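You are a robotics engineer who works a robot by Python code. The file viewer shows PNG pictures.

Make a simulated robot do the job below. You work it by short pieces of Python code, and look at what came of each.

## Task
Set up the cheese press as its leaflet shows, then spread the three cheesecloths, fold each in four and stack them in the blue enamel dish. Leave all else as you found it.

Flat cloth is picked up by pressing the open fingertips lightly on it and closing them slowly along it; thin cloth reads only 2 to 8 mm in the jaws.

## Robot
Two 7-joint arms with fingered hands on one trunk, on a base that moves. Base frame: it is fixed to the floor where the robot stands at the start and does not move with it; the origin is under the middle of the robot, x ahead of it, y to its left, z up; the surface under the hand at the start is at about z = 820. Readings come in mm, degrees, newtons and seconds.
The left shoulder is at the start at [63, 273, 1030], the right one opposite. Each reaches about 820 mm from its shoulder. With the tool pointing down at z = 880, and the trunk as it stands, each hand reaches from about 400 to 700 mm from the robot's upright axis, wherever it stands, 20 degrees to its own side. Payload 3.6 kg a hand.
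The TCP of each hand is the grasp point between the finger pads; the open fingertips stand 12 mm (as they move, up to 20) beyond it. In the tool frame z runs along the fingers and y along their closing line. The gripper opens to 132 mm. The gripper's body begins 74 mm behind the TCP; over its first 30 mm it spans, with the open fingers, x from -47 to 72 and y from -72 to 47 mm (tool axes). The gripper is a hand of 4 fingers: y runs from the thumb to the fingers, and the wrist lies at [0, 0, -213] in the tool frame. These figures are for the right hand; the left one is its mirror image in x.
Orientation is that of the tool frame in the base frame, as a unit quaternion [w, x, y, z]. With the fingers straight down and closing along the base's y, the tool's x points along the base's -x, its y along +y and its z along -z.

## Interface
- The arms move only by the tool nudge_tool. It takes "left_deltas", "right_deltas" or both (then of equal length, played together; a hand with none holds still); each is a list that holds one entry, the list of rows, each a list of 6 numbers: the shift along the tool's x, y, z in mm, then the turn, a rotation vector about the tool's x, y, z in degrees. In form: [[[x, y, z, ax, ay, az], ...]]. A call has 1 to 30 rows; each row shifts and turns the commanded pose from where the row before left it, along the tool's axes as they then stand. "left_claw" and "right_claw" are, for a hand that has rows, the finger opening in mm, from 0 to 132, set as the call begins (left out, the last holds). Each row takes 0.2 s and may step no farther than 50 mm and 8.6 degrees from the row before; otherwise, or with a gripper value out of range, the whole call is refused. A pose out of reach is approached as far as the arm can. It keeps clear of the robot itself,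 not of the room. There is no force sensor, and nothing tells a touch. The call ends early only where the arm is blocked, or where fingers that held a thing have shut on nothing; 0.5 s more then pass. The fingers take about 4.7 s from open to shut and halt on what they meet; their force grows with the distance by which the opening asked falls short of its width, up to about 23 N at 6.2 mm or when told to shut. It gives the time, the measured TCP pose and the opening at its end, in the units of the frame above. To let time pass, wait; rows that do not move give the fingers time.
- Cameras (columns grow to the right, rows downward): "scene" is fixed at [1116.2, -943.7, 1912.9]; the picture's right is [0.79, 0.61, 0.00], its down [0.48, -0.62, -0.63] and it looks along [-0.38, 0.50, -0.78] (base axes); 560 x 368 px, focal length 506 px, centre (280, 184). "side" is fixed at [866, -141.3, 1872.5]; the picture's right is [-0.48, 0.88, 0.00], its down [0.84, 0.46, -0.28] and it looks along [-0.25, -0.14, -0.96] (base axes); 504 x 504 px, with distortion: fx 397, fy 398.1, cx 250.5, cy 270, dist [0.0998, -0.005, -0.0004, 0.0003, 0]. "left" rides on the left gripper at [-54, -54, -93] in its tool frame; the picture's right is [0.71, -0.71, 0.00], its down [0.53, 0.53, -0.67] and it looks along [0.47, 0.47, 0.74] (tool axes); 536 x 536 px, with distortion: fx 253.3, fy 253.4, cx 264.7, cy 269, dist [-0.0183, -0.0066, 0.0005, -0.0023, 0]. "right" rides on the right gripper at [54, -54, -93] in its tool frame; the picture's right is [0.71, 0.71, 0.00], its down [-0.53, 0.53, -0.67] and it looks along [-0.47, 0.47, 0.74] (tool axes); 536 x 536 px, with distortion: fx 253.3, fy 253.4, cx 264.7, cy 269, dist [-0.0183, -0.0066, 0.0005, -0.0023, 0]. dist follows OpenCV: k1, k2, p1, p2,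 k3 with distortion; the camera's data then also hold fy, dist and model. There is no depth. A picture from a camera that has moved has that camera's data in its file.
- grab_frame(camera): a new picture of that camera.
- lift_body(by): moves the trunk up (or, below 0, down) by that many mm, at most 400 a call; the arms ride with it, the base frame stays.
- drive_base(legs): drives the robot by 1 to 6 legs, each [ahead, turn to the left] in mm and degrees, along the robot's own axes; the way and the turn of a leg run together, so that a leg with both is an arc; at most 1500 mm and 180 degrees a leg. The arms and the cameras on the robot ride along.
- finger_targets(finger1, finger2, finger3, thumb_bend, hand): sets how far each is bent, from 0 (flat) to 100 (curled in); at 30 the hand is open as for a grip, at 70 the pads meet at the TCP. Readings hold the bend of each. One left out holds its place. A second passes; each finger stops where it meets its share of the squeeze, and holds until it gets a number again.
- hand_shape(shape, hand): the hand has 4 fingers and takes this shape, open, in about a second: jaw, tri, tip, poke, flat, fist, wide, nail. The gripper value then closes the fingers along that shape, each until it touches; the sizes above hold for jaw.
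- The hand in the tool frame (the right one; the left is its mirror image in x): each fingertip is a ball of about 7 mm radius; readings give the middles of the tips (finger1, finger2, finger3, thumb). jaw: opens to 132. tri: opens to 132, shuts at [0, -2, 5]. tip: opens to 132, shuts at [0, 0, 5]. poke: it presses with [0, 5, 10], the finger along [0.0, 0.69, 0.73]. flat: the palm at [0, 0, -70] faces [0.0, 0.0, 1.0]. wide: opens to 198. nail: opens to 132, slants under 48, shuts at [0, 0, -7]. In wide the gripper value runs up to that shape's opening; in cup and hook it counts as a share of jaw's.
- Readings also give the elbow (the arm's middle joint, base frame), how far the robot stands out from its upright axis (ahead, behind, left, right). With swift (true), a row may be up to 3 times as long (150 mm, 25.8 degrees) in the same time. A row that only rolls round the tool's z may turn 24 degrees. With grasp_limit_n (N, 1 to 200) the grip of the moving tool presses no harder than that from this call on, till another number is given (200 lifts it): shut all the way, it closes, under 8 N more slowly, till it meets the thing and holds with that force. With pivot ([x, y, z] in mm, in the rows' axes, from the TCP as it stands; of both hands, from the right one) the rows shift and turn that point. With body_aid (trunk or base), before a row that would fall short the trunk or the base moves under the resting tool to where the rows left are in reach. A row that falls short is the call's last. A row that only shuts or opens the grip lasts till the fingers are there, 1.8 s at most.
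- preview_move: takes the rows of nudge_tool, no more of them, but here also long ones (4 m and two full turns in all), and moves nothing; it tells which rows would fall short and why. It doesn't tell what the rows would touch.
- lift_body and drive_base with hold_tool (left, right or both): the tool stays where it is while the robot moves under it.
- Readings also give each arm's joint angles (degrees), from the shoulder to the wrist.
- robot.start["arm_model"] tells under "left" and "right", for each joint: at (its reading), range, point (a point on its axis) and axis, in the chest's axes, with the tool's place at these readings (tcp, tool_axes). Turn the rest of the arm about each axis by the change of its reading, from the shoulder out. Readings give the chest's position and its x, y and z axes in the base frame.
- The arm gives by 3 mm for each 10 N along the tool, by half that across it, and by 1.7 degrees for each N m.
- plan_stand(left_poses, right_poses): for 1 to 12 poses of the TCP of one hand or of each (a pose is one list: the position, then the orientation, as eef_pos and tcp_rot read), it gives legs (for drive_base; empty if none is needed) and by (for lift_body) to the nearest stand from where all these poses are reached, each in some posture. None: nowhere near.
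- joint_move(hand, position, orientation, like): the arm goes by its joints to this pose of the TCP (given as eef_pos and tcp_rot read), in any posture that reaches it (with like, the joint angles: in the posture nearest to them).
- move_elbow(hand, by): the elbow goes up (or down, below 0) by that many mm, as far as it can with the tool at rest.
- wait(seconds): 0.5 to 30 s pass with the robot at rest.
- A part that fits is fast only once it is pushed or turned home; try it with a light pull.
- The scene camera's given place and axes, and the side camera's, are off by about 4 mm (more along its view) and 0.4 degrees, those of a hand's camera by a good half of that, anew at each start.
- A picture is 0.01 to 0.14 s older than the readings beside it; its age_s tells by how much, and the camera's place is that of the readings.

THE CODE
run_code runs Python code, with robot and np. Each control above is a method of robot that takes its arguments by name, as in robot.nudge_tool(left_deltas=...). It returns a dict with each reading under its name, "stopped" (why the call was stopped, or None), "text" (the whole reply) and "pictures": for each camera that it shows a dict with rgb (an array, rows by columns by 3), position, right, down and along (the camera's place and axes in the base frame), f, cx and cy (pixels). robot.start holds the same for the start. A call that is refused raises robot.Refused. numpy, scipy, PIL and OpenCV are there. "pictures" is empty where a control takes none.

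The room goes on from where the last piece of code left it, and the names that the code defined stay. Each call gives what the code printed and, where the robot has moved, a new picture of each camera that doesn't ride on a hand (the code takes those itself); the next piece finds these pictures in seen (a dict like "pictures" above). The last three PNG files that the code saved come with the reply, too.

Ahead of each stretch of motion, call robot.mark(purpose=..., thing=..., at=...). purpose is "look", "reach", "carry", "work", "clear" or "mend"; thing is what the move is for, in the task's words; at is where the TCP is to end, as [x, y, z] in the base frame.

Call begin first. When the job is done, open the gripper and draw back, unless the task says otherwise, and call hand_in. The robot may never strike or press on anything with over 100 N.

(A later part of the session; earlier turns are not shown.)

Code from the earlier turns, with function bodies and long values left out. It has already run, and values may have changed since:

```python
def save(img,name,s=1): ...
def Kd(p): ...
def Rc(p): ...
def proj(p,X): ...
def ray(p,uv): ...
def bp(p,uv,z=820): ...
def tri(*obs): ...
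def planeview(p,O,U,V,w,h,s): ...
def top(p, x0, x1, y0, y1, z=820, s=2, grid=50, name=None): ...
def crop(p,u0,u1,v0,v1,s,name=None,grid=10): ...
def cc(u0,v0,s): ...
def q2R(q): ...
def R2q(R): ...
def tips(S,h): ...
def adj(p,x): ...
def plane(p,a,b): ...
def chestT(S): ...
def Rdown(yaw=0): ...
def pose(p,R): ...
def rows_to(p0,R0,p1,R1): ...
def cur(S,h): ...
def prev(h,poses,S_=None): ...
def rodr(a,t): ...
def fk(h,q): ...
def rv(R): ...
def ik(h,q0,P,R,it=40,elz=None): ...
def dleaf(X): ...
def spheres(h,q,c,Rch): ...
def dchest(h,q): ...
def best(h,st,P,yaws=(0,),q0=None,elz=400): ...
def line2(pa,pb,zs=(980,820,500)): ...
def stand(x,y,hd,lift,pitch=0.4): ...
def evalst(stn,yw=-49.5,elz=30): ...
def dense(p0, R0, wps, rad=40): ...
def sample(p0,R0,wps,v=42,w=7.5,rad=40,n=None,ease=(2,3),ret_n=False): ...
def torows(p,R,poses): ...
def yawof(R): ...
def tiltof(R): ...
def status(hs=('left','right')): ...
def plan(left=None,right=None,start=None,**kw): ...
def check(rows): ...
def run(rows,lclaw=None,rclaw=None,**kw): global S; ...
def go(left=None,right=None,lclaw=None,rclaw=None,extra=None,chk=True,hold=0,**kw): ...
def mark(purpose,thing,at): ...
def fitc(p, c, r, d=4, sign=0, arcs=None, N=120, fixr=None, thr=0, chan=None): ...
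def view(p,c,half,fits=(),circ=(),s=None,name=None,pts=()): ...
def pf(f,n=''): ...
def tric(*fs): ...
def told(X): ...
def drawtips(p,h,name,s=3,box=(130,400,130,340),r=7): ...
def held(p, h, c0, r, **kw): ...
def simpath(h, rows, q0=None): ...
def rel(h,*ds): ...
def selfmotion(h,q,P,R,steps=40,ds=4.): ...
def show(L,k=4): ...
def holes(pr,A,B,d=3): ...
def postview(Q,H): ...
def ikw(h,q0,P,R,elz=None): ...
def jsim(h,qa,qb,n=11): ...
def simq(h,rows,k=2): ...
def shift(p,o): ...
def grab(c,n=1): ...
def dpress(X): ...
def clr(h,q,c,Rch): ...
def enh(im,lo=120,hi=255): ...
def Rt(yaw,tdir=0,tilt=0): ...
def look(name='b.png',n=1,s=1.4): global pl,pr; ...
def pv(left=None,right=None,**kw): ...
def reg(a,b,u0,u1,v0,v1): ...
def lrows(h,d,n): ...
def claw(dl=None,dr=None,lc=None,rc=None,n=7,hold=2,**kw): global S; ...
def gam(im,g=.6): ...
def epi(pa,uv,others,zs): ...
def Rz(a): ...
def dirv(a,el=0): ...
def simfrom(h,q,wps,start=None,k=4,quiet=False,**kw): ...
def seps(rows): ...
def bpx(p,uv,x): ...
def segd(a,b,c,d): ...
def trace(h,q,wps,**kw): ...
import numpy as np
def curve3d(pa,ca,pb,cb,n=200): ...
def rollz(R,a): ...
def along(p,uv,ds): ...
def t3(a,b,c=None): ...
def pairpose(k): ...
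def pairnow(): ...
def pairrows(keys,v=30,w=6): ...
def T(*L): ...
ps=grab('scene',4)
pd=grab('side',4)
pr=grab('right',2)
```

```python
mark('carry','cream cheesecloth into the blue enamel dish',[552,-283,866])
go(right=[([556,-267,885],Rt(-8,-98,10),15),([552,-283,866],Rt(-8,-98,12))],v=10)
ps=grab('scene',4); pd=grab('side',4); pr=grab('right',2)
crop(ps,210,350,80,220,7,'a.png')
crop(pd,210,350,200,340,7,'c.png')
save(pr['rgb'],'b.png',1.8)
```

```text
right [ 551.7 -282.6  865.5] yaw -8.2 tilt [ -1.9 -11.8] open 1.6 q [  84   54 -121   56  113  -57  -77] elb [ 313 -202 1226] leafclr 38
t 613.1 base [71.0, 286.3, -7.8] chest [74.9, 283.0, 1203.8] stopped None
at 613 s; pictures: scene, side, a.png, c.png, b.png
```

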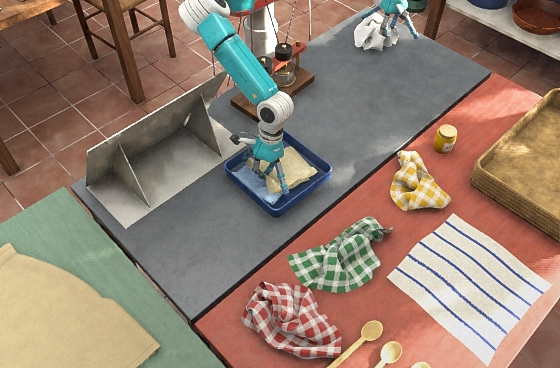

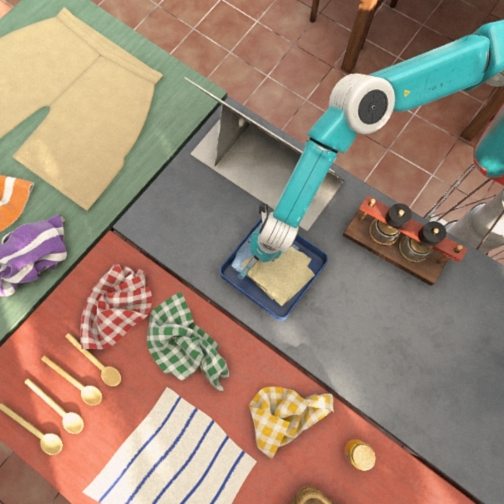

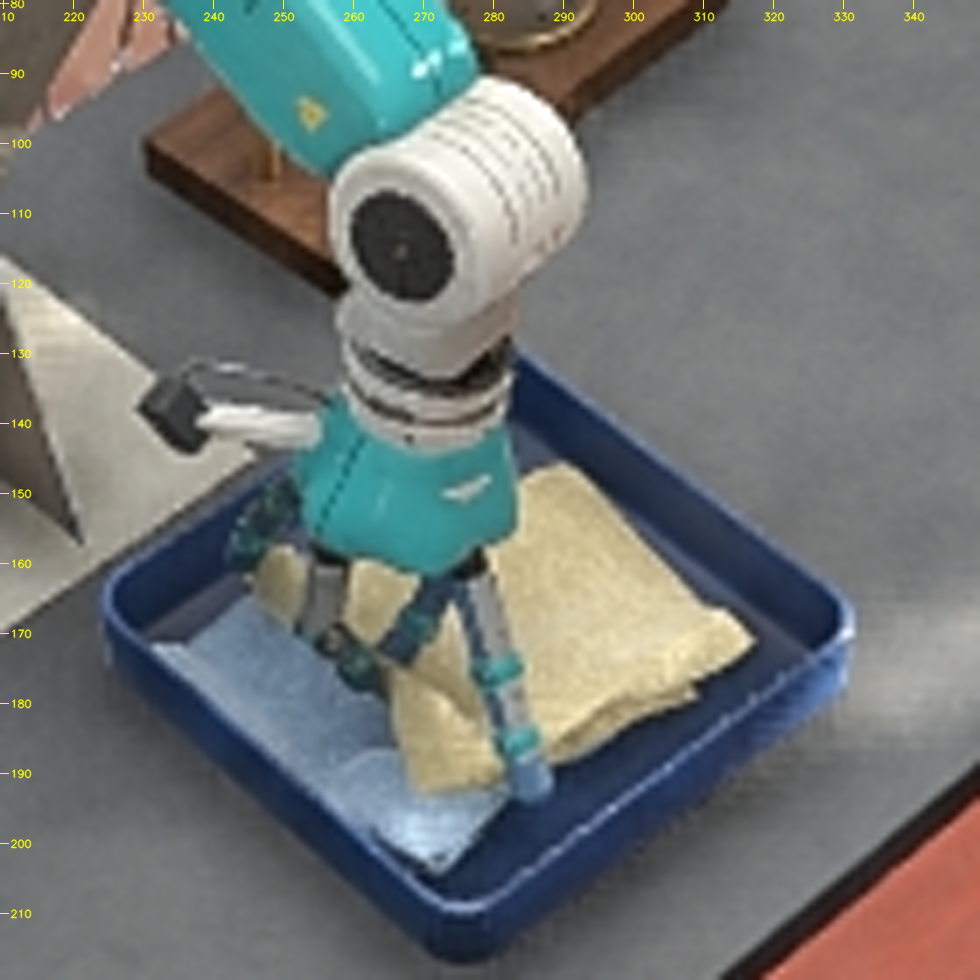

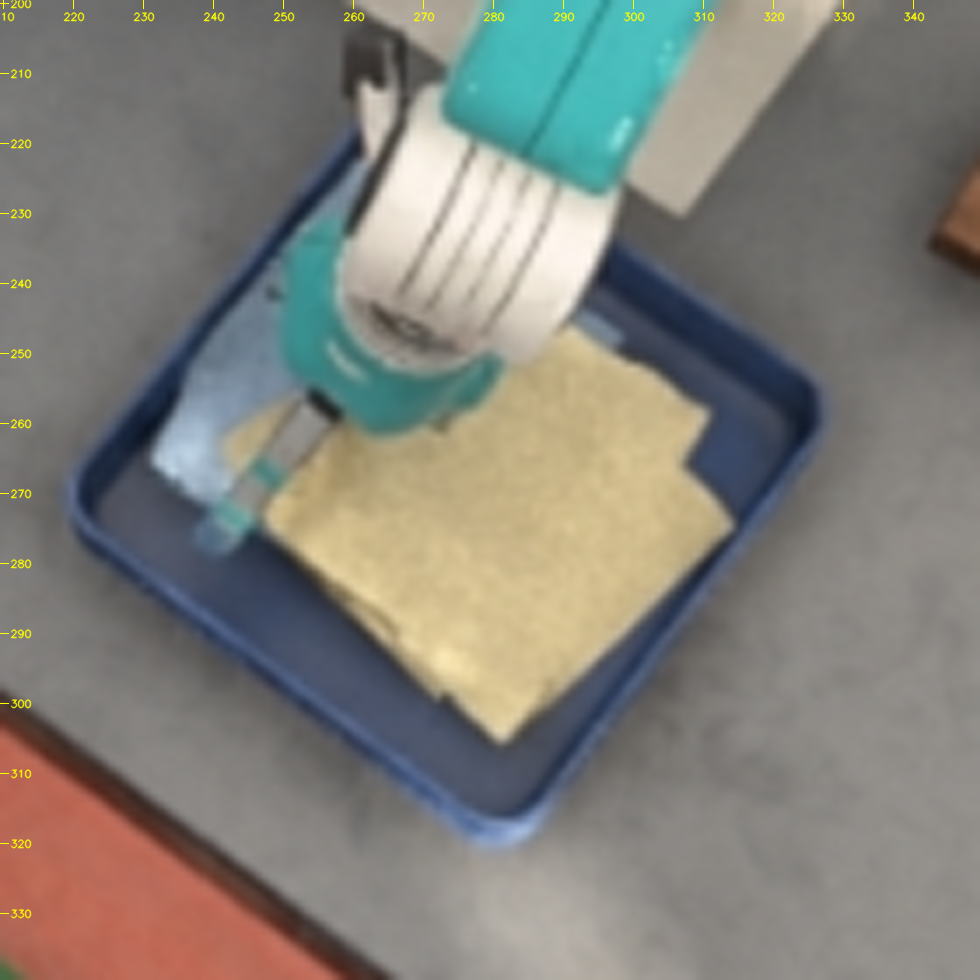

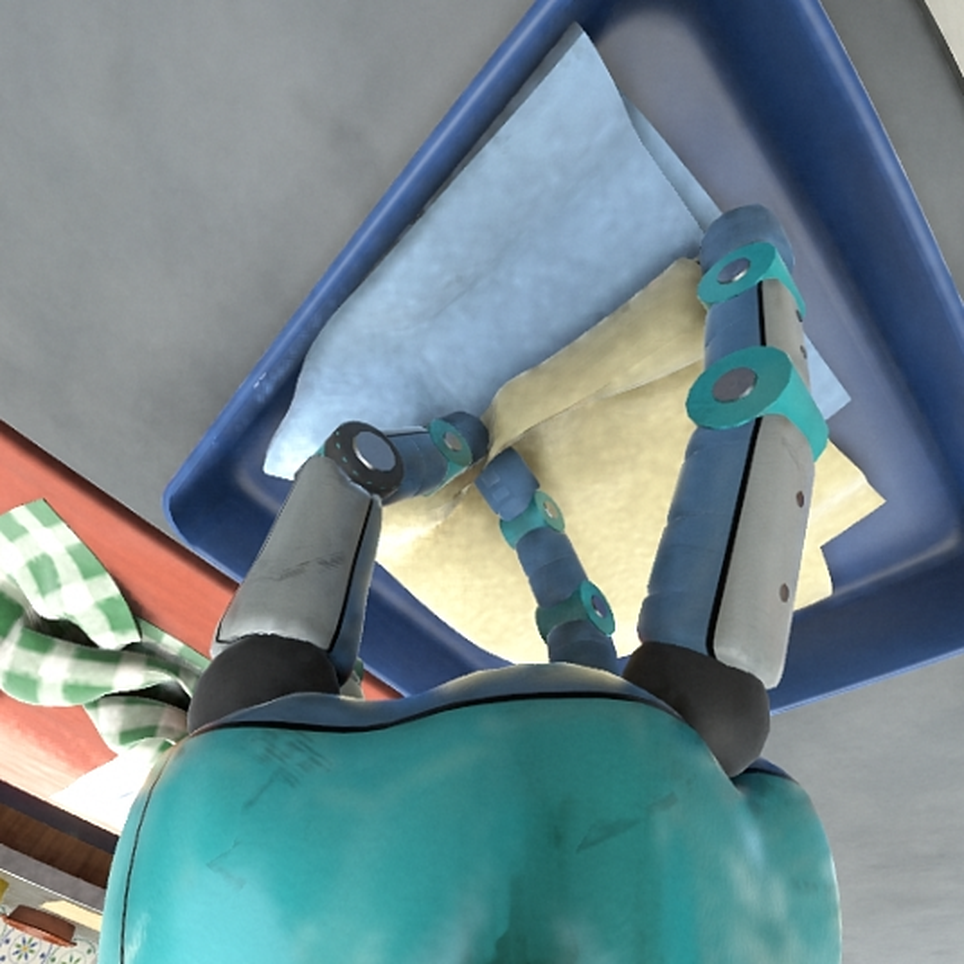

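```python
mark('clear','cream cheesecloth',[545,-80,1000])
claw(dr=[0,0,0],rc=28,n=1,hold=0)
go(right=[([553,-278,920],Rt(-8,-98,10),25),([545,-80,1000],Rdown(-8))],v=30)
ps=grab('scene',6); pd=grab('side',6); pr=grab('right',2)
crop(ps,220,335,125,220,9,'a.png')
top(pd,440,700,-360,-100,z=838,s=3.6,name='c.png')
crop(pr,0,300,0,240,3.6,'b.png',grid=20)
```

```text
right [ 552.  -282.2  865.7] yaw -8.2 tilt [ -1.9 -11.8] open 27.7 q [  84   54 -121   56  113  -57  -77] elb [ 313 -202 1226] leafclr 38
t 614.4 base [71.0, 286.3, -7.8] chest [75.0, 283.0, 1203.8] stopped None
right [544.  -79.6 999.7] yaw -8.0 tilt [-0.  -0.3] open 27.8 q [ 106   58 -117   87  117  -63  -52] elb [ 302 -185 1334] leafclr 96
t 617.1 base [71.0, 286.3, -7.8] chest [74.7, 283.0, 1202.7] stopped None
at 617 s; pictures: scene, side, a.png, c.png, b.png
```

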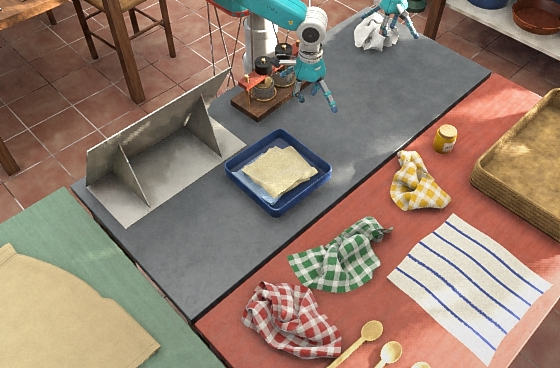

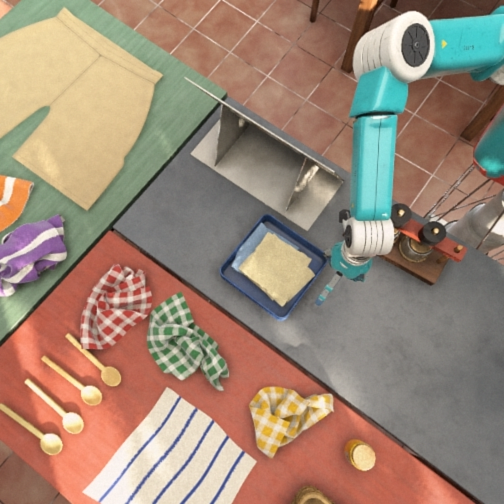

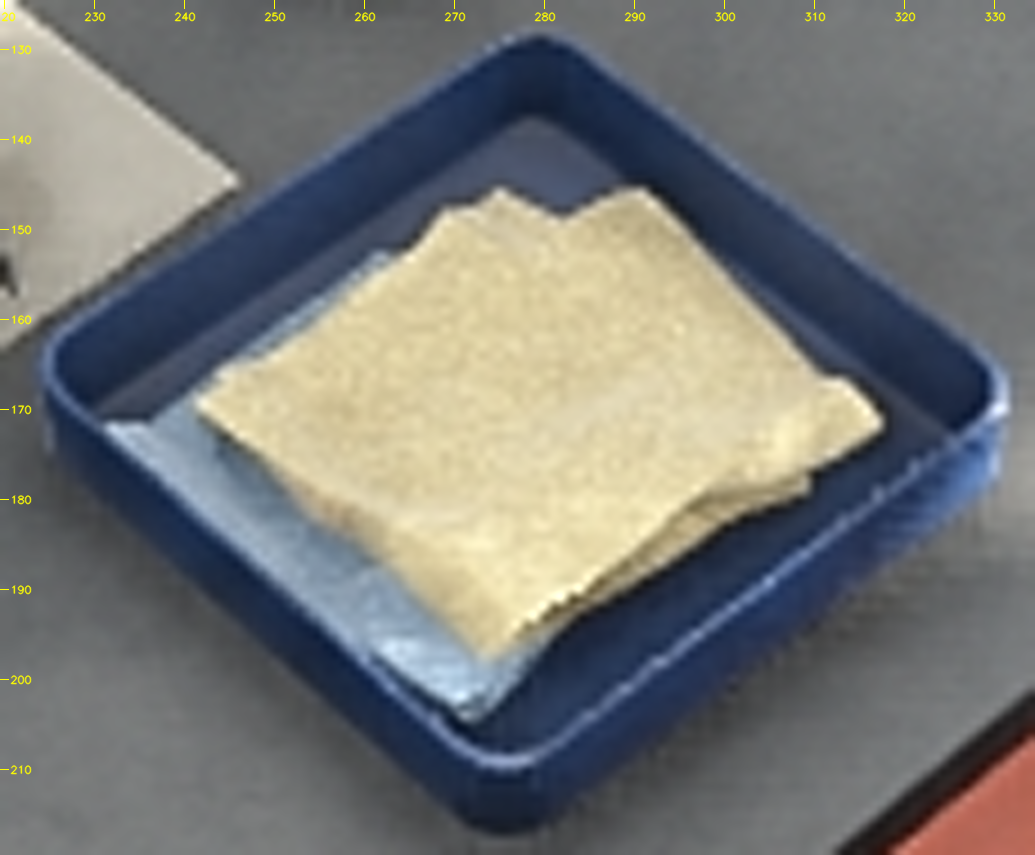

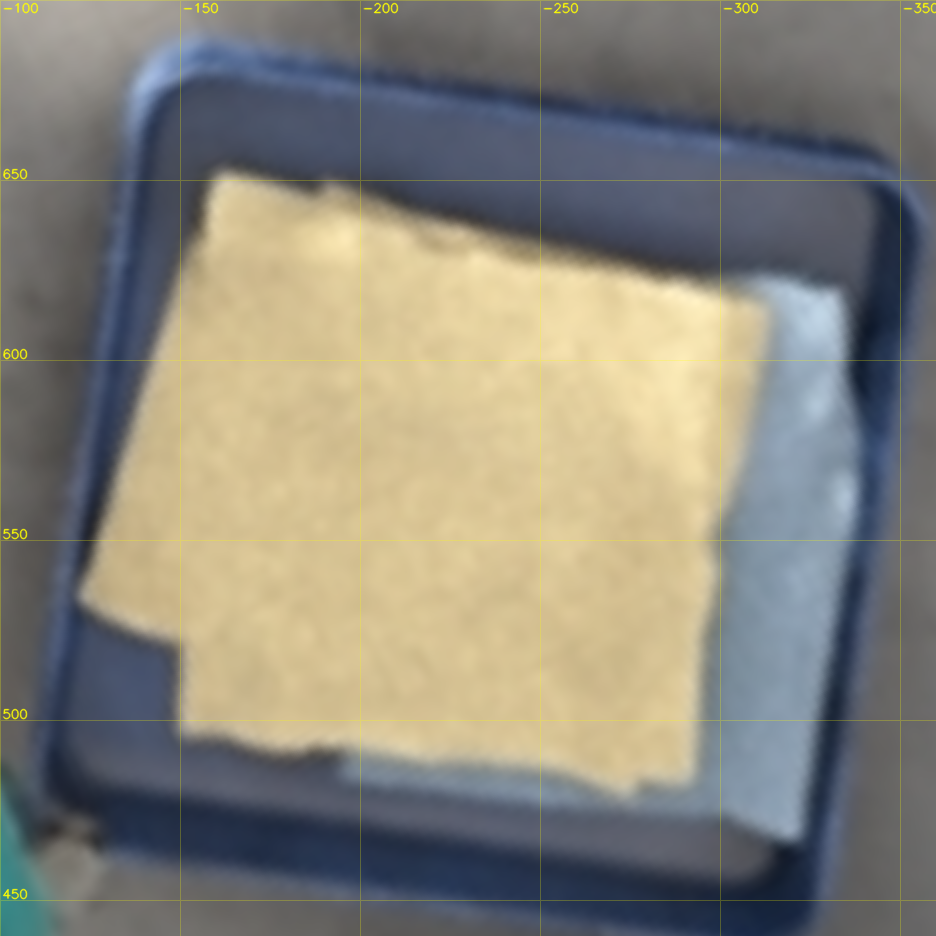

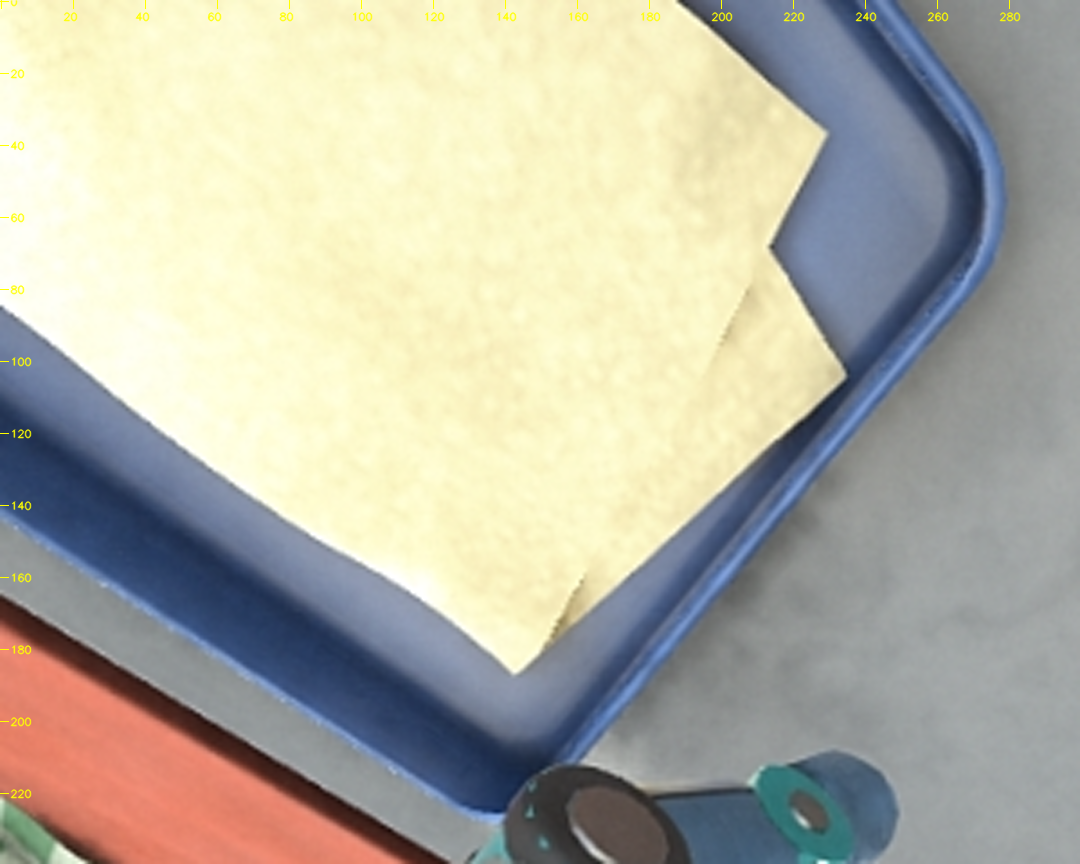

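```python
pl=grab('left',4); ps=grab('scene',10)
crop(pl,170,345,205,365,6.5,'a.png',grid=10)
crop(ps,348,405,2,58,18,'c.png',grid=5)
```

```text
at 617 s; pictures: a.png, c.png
```

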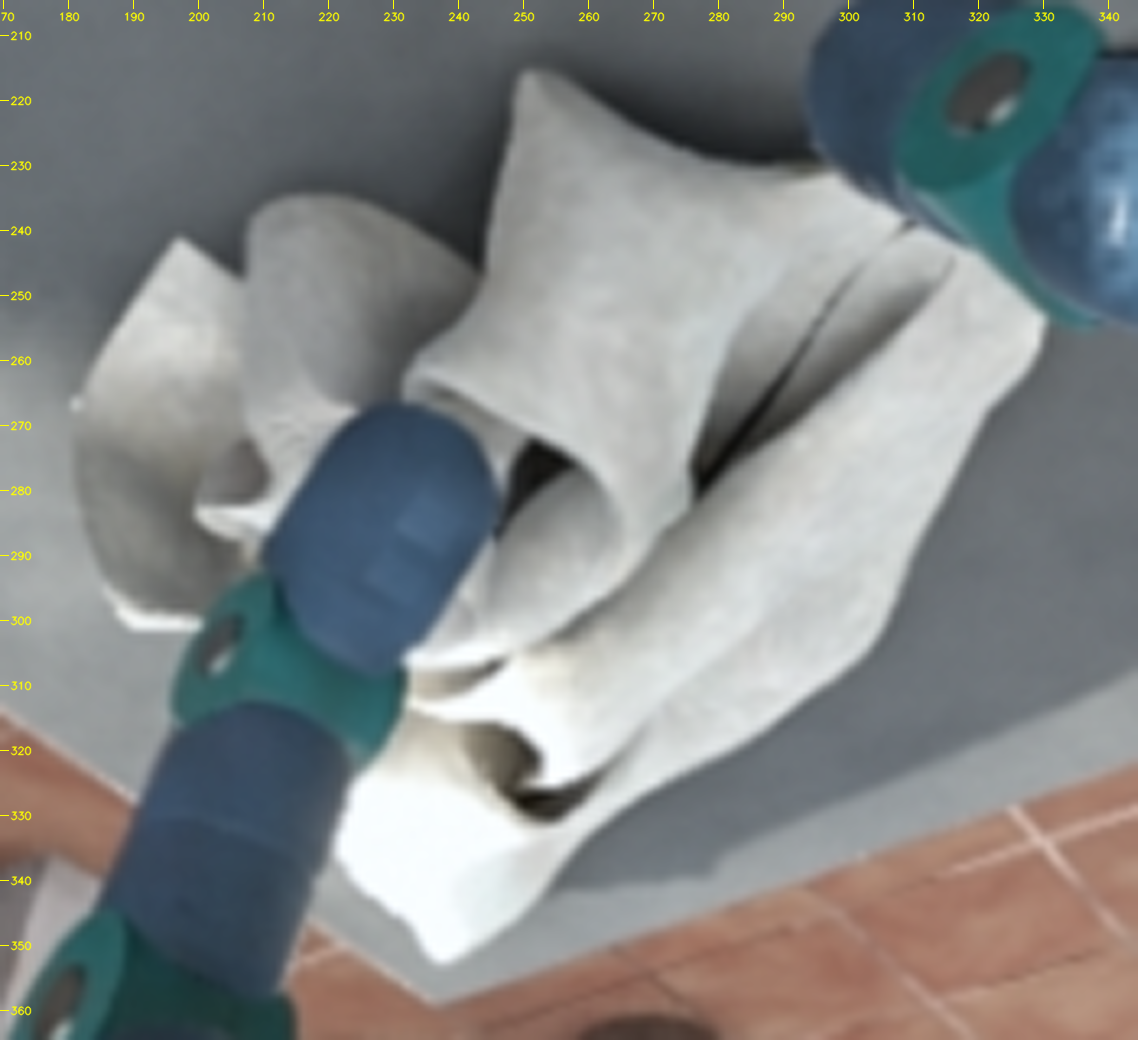

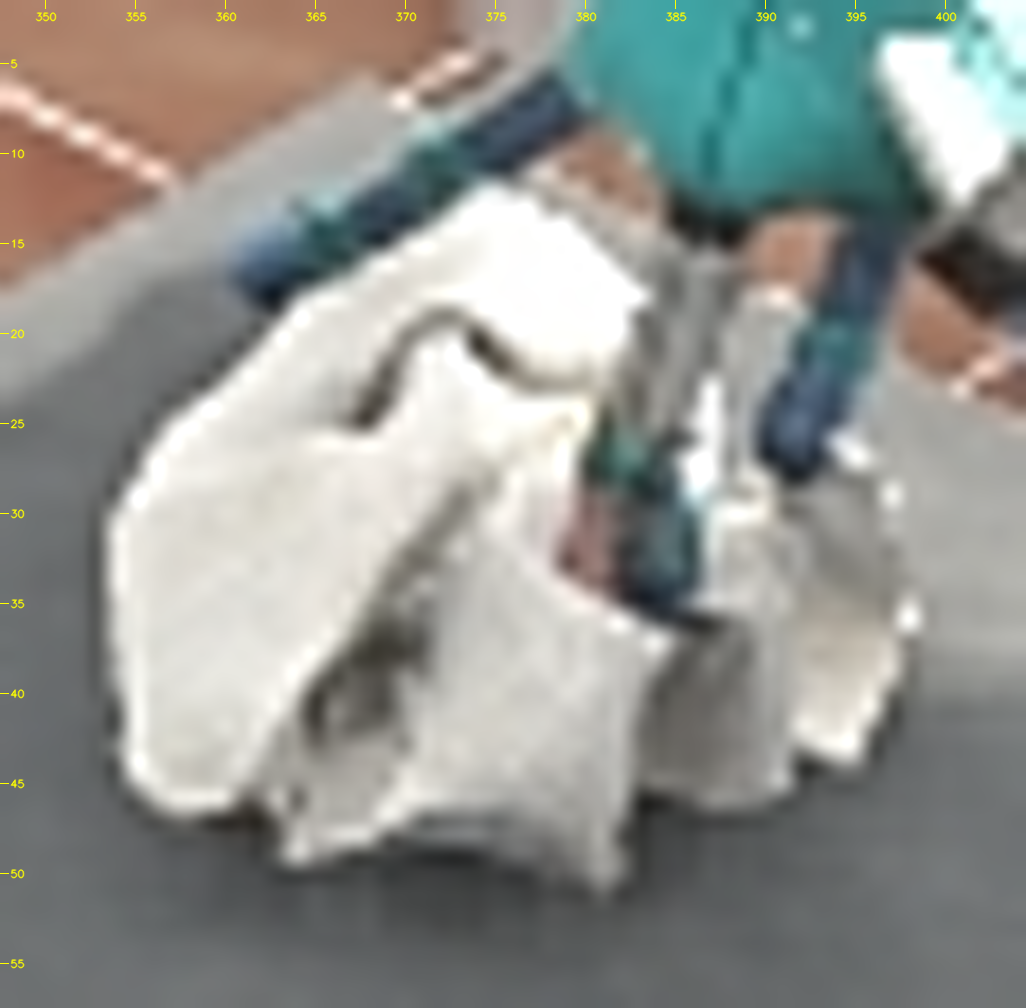

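```python
T((pl,(197.2,241)),(ps,(394.7,44)))
T((pl,(181,266.8)),(ps,(398,35.7)))
T((pl,(189,300)),(ps,(394.5,26.5)))
T((pl,(251,215)),(ps,(381.3,51)))
T((pl,(207,247.5)),(ps,(391.3,42.5)))
T((pl,(237.5,353)),(ps,(375,11.5)))
T((pl,(232,263)),(ps,(384.5,37)))
top(pl,400,600,400,600,z=826,s=5,grid=20,name='a.png')
```

```text
[518. 498. 824.] [[-1.8, -0.8], [-0.5, -0.1]]
[512. 526. 841.] [[-1.3, -0.4], [-0.3, -0.0]]
[487. 538. 862.] [[-1.2, -1.3], [-0.4, -0.3]]
[503. 433. 825.] [[-0.9, -0.7], [-0.2, -0.1]]
[506. 494. 828.] [[-1.2, -0.7], [-0.3, -0.1]]
[399. 547. 883.] [[0.4, -1.4], [0.2, -0.4]]
[488. 470. 856.] [[-0.6, -0.6], [-0.1, -0.1]]
at 617 s; pictures: a.png
```

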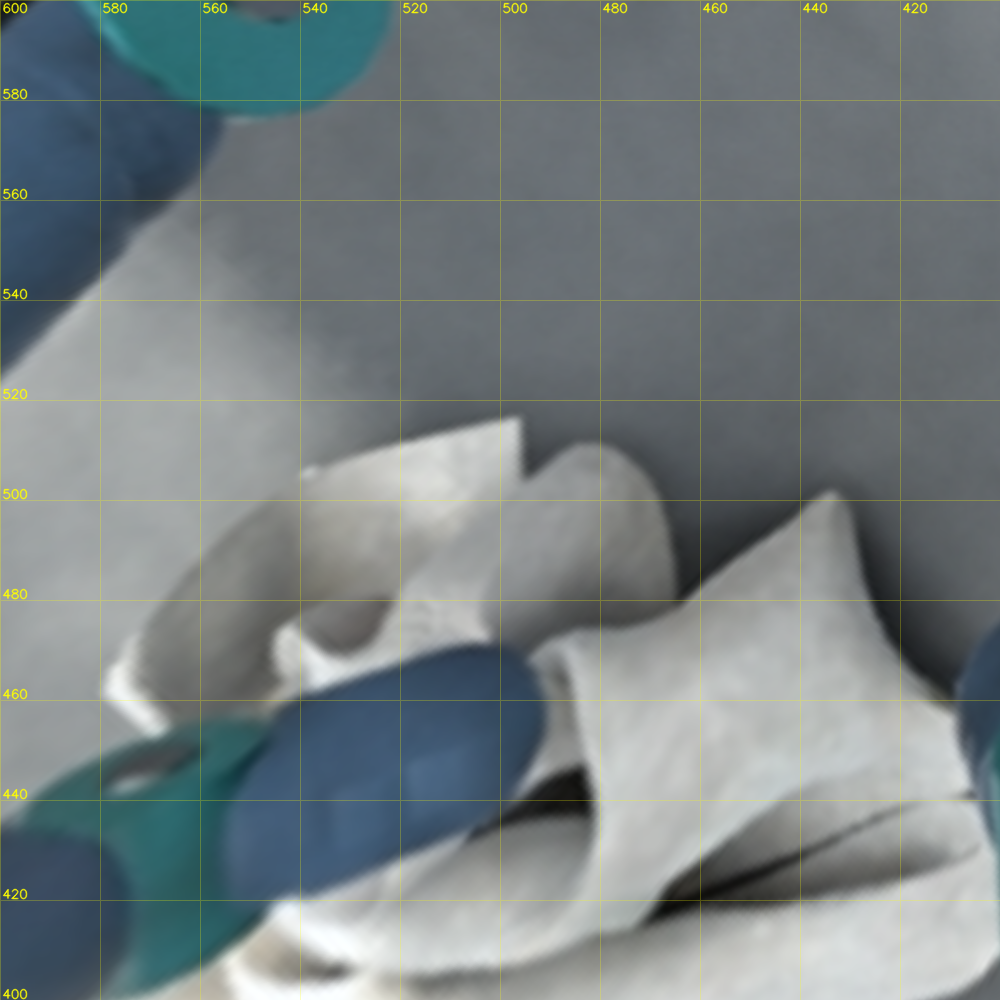

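```python
mark('reach','white cheesecloth corner',[514,525,895])
go(left=[([522,490,915],Rdown(-28),30),([514,525,895],Rdown(-37))],lclaw=26,v=30)
pl=grab('left',3)
save(pl['rgb'],'b.png',2)
for X in ([518,498,824],[512,526,841],[487,538,862],[502.6,510,826],[525.4,540,826]): print(X,np.round(proj(pl,np.array(X,float))*2))
```

```text
left [513.1 524.9 894.4] yaw -37.0 tilt [-0.1 -0.2] open 26.6 q [  98   64 -122  113  -87   48  -58] elb [ 406  716 1300] leafclr 290
t 619.1 base [71.0, 286.3, -7.8] chest [74.6, 283.1, 1202.5] stopped None
[518, 498, 824] [527. 301.]
[512, 526, 841] [534. 411.]
[487, 538, 862] [609. 489.]
[502.6, 510, 826] [569. 348.]
[525.4, 540, 826] [491. 422.]
at 619 s; pictures: scene, side, b.png
```

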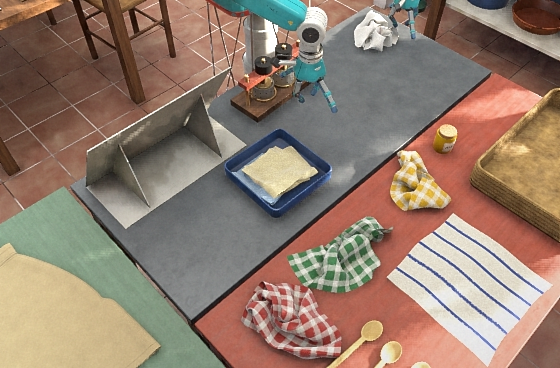

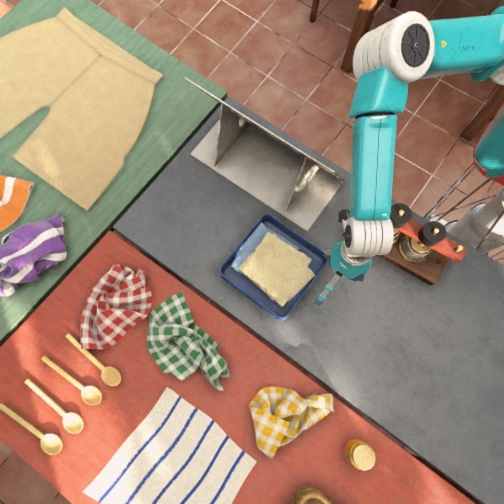

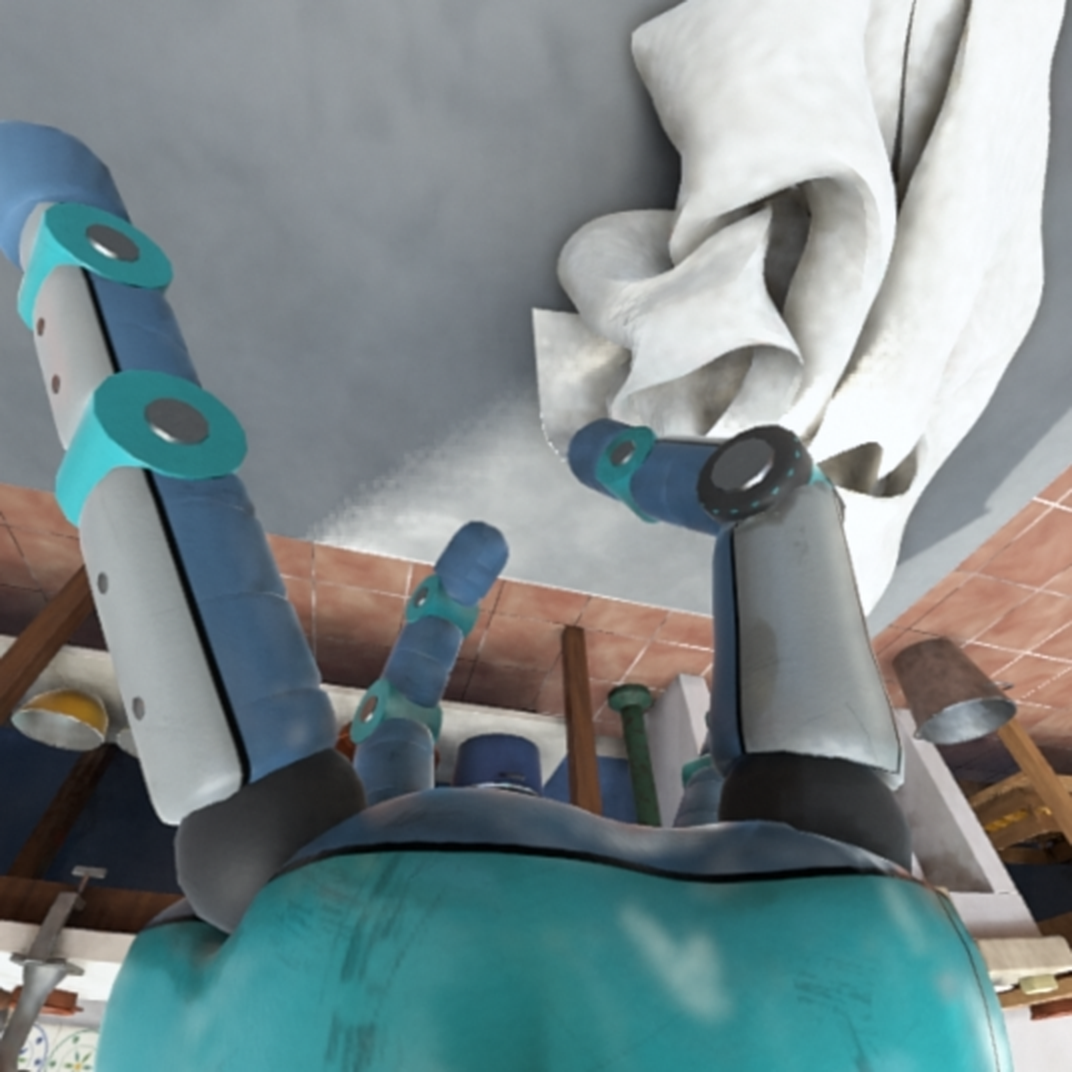

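```python
mark('reach','white cheesecloth corner',[512,525,834])
go(left=[([512,525,834],Rdown(-37))],v=18)
claw(dl=[0,0,0],lc=0,n=1,hold=0)
pl=grab('left',2);save(pl['rgb'],'c.png',1.6)
mark('work','white cheesecloth, spreading',[688,345,850])
go(left=[([528,520,849],Rdown(-37),8),([665,470,850],Rt(-40,-20,3),70),([688,345,850],Rt(-50,-22,6))],v=22)
pl=grab('left',3); ps=grab('scene',8)
save(pl['rgb'],'b.png',1.8)
top(ps,300,800,250,680,z=823,s=2.2,name='a.png')
```

```text
left [512.7 525.3 834.2] yaw -36.8 tilt [ 0.1 -0.1] open 26.7 q [  91   58 -124  108  -92   42  -55] elb [ 424  699 1264] leafclr 290
t 620.6 base [71.0, 286.3, -7.8] chest [74.6, 283.1, 1202.7] stopped None
left [513.  525.3 836. ] yaw -36.8 tilt [ 0.2 -0.2] open 0.0 q [  91   58 -124  108  -92   42  -55] elb [ 424  699 1265] leafclr 290
t 622.9 base [71.0, 286.3, -7.8] chest [74.2, 283.0, 1202.7] stopped None
left [688.  344.8 846.8] yaw -50.3 tilt [ 5.3 -1.9] open 0.0 q [  84   21 -105   45  -72   59  -95] elb [ 459  515 1178] leafclr 288
t 626.6 base [71.0, 286.3, -7.8] chest [74.8, 283.0, 1202.7] stopped None
at 627 s; pictures: scene, side, c.png, b.png, a.png
```

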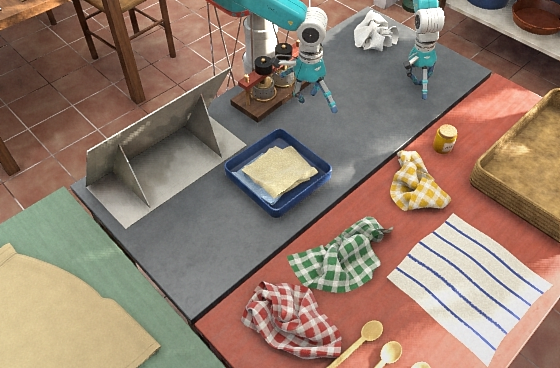

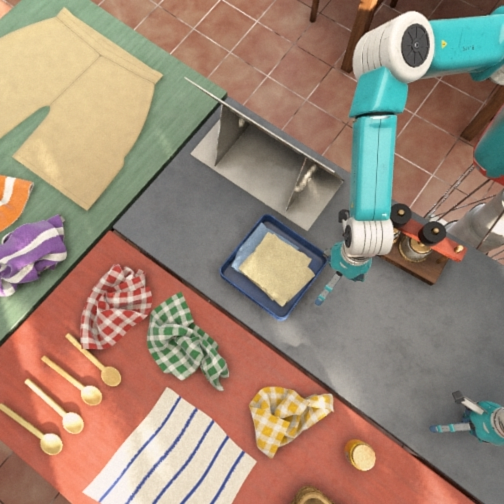

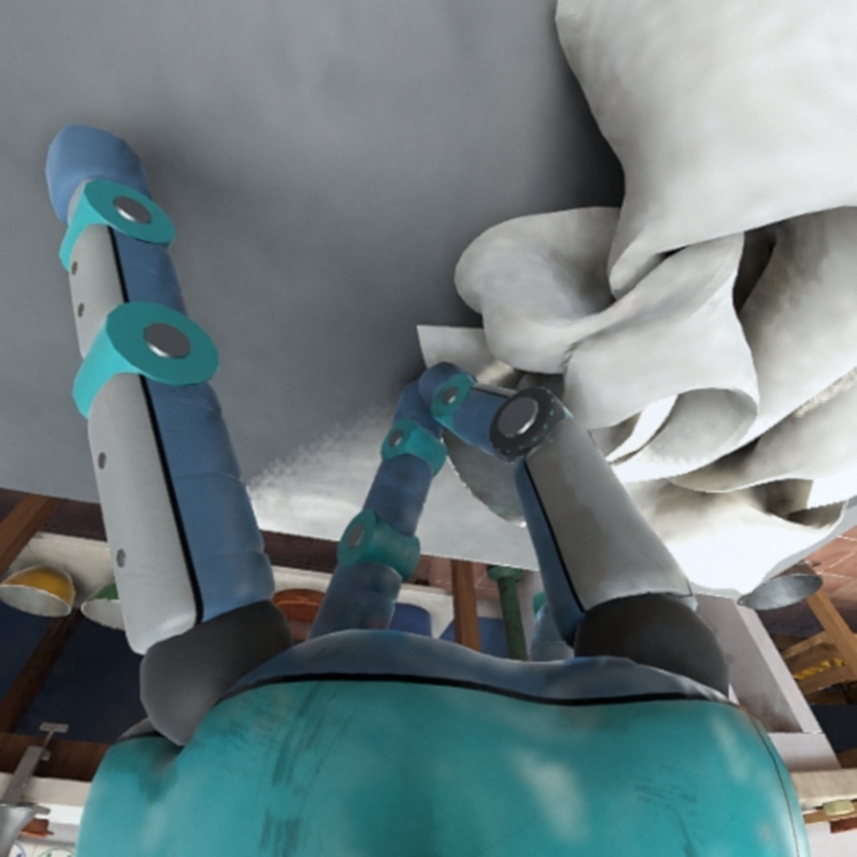

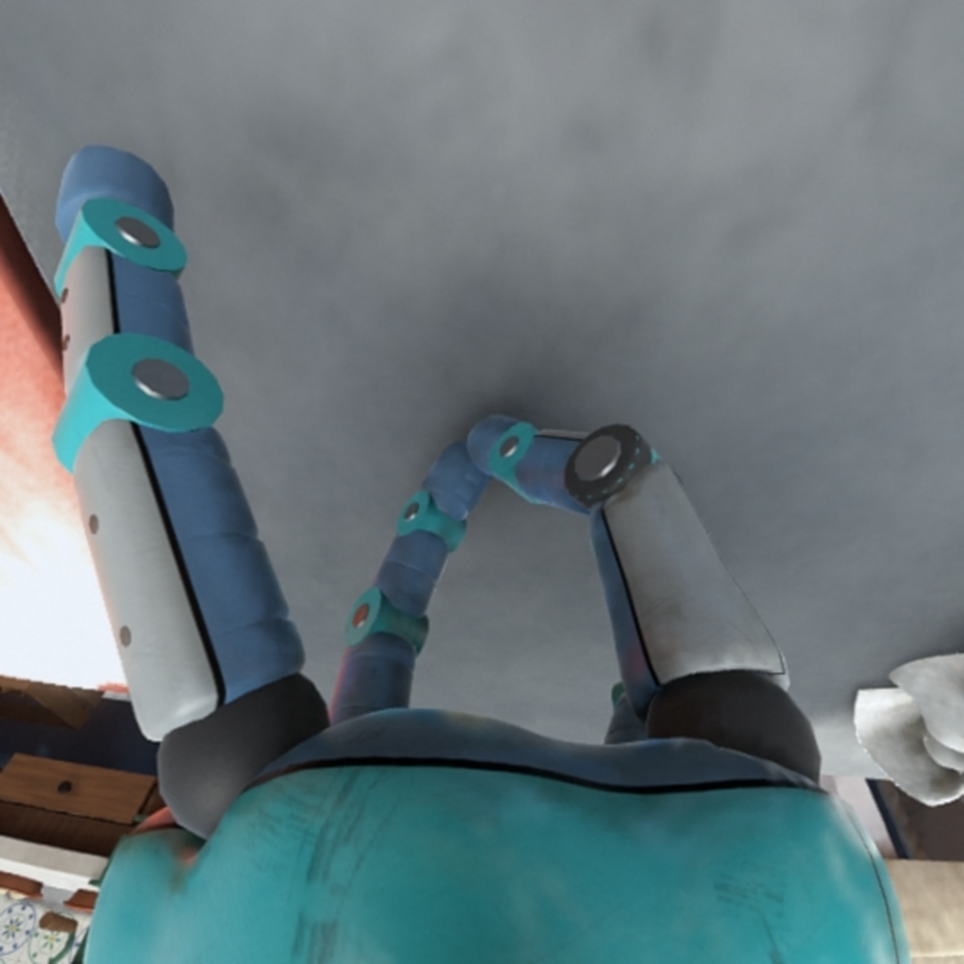

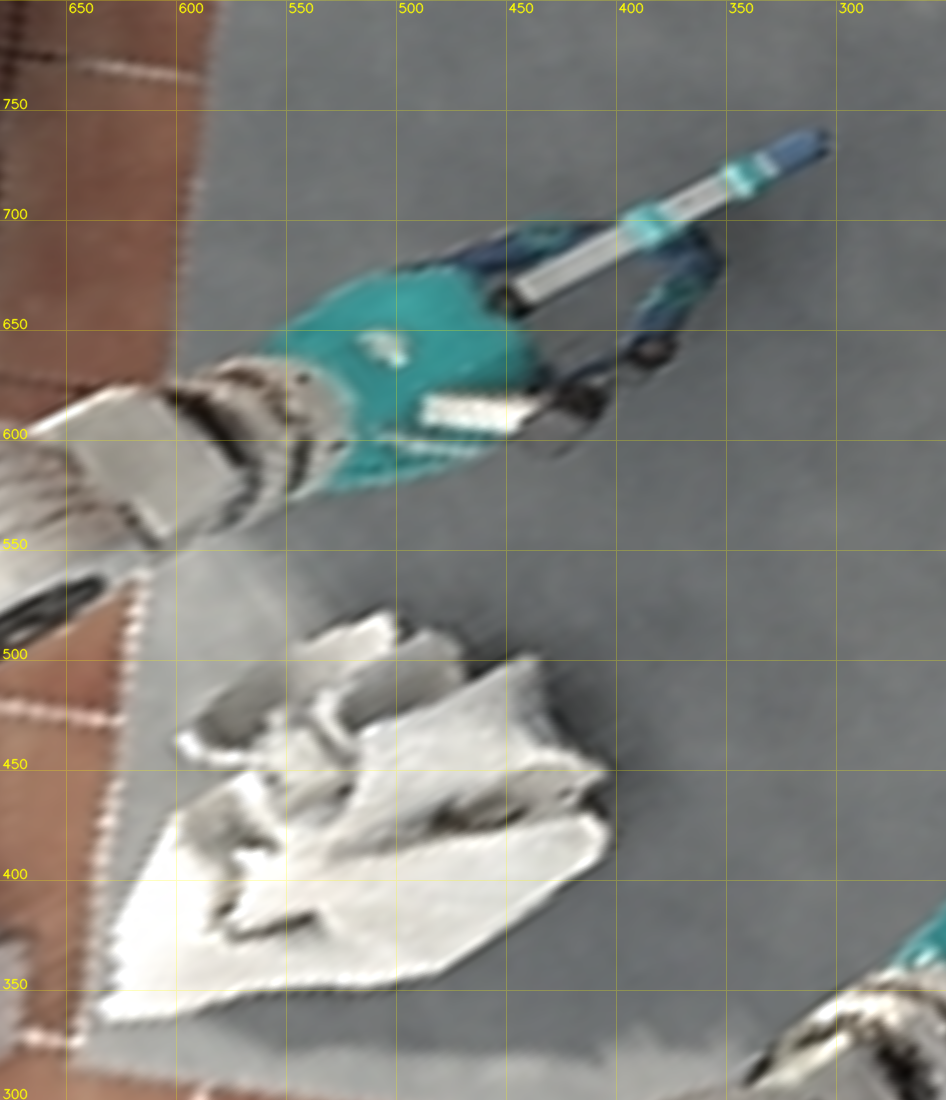

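```python
pl_old=pl
mark('mend','white cheesecloth corner',[500,531,895])
go(left=[([640,420,900],Rdown(-40),40),([500,531,897],Rdown(-25))],lclaw=22,v=34)
pl=grab('left',4); ps=grab('scene',8)
crop(pl,200,400,100,300,5.5,'b.png',grid=10)
crop(ps,360,410,5,55,18,'c.png',grid=5)
for X in ([518,498,824],[512,526,841],[487,538,862]): print(X,np.round(proj(pl,np.array(X,float))))
```

```text
left [499.1 529.7 896.2] yaw -24.8 tilt [ 0.6 -0.1] open 22.1 q [ 100   66 -124  117  -90   47  -43] elb [ 401  721 1307] leafclr 299
t 629.2 base [71.0, 286.3, -7.8] chest [74.5, 283.3, 1202.7] stopped None
[518, 498, 824] [255. 133.]
[512, 526, 841] [249. 190.]
[487, 538, 862] [280. 237.]
at 629 s; pictures: scene, side, b.png, c.png
```

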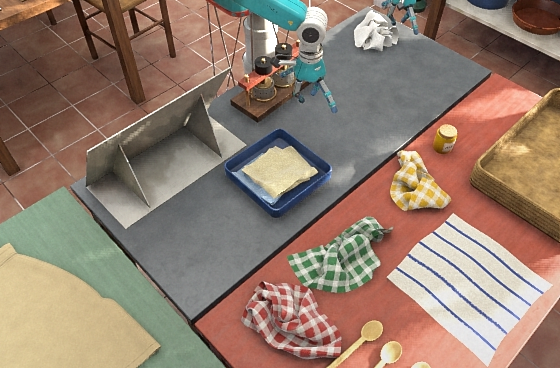

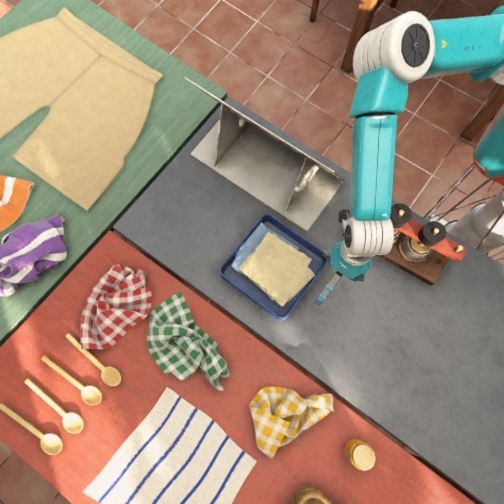

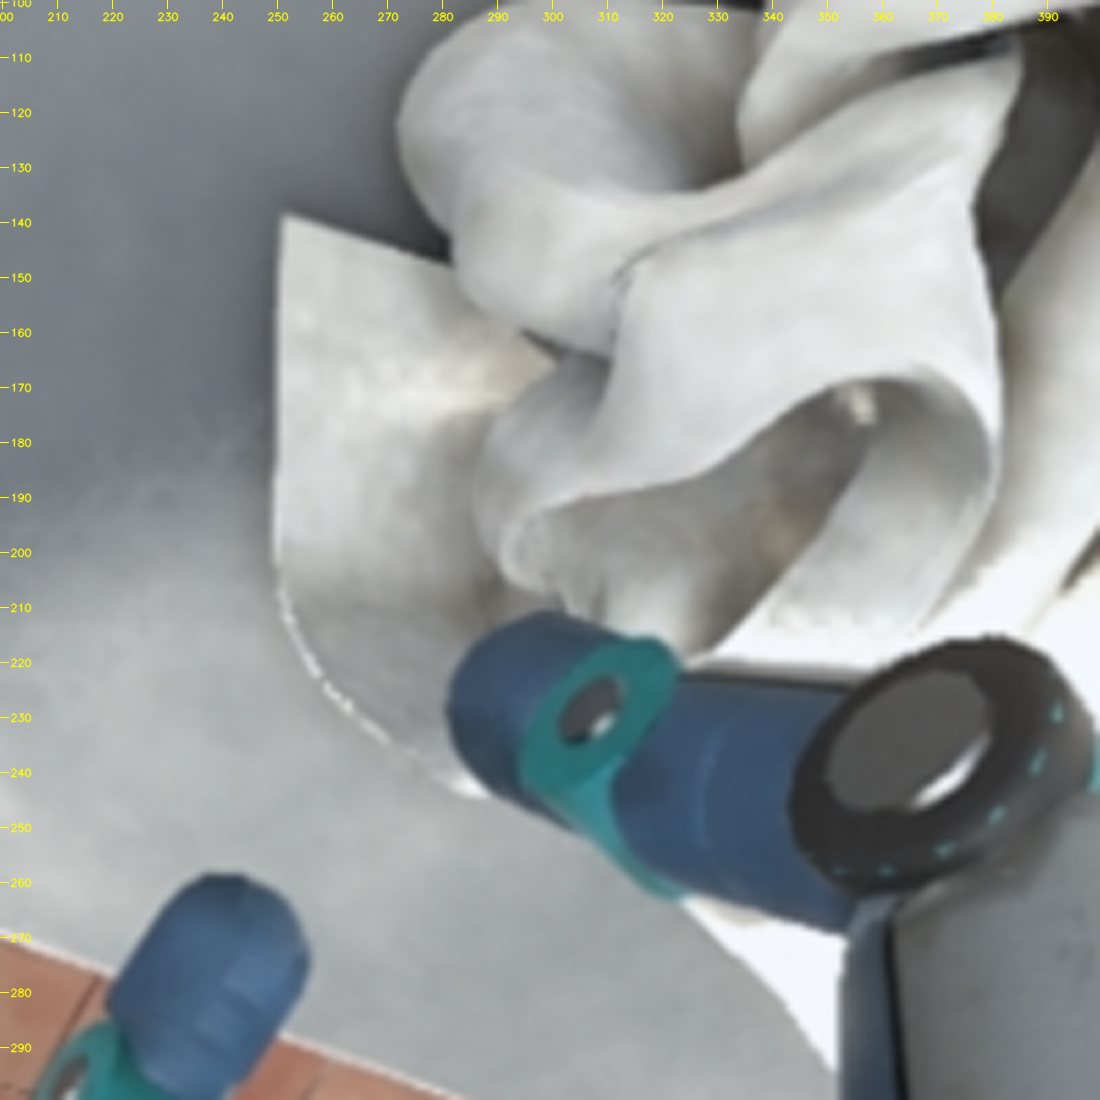

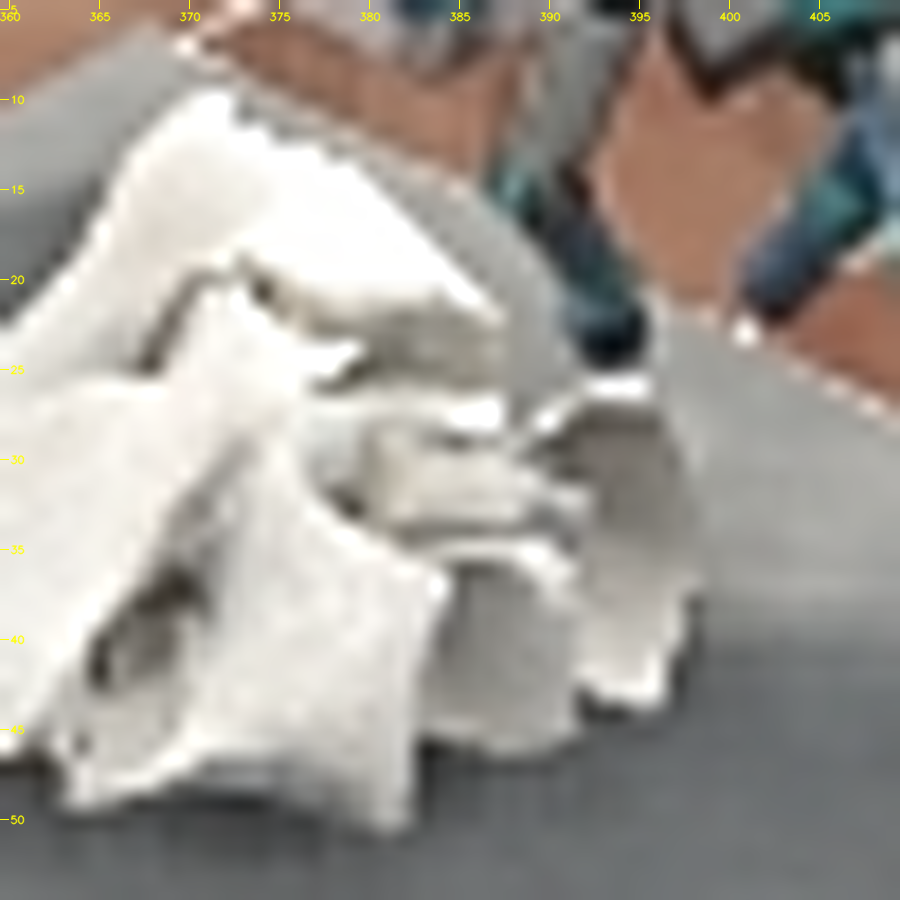

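```python
pts=[(251,138.5),(250.3,170),(249.7,200),(255,217),(266,231),(283,244)]
poly=[(395.8,44),(398.3,37.5),(398.2,33),(396.5,27.5),(395,25.5),(392,25.5)]
r=curve3d(pl,pts,ps,poly)
print(r)
crop(pl_old,465,536,350,460,10,'a.png',grid=10)
T((pl,(291,200)),(ps,(392,31.5)))
```

```text
(251, 138.5) [522. 483. 896.] 0.0
(250.3, 170) [513. 526. 809.] 0.0
(249.7, 200) [506. 547. 809.] 0.0
(255, 217) [493. 576. 780.] 0.0
(266, 231) [496. 538. 861.] 0.1
(283, 244) [483. 544. 860.] 0.1
[(np.float64(0.0), array([521.93346866, 482.87586297, 896.29811268])), (np.float64(0.0), array([512.80993065, 525.57572825, 808.54648101])), (np.float64(0.0), array([506.14087111, 547.36020777, 809.41391173])), (np.float64(0.0), array([493.12177982, 576.28711405, 780.41871497])), (np.float64(0.1), array([496.28547734, 537.64774624, 861.30047592])), (np.float64(0.1), array([482.67203512, 543.58637264, 860.30733837]))]
[490. 518. 853.] [[-2.8, -0.2], [-0.4, -0.1]]
at 629 s; pictures: a.png
```

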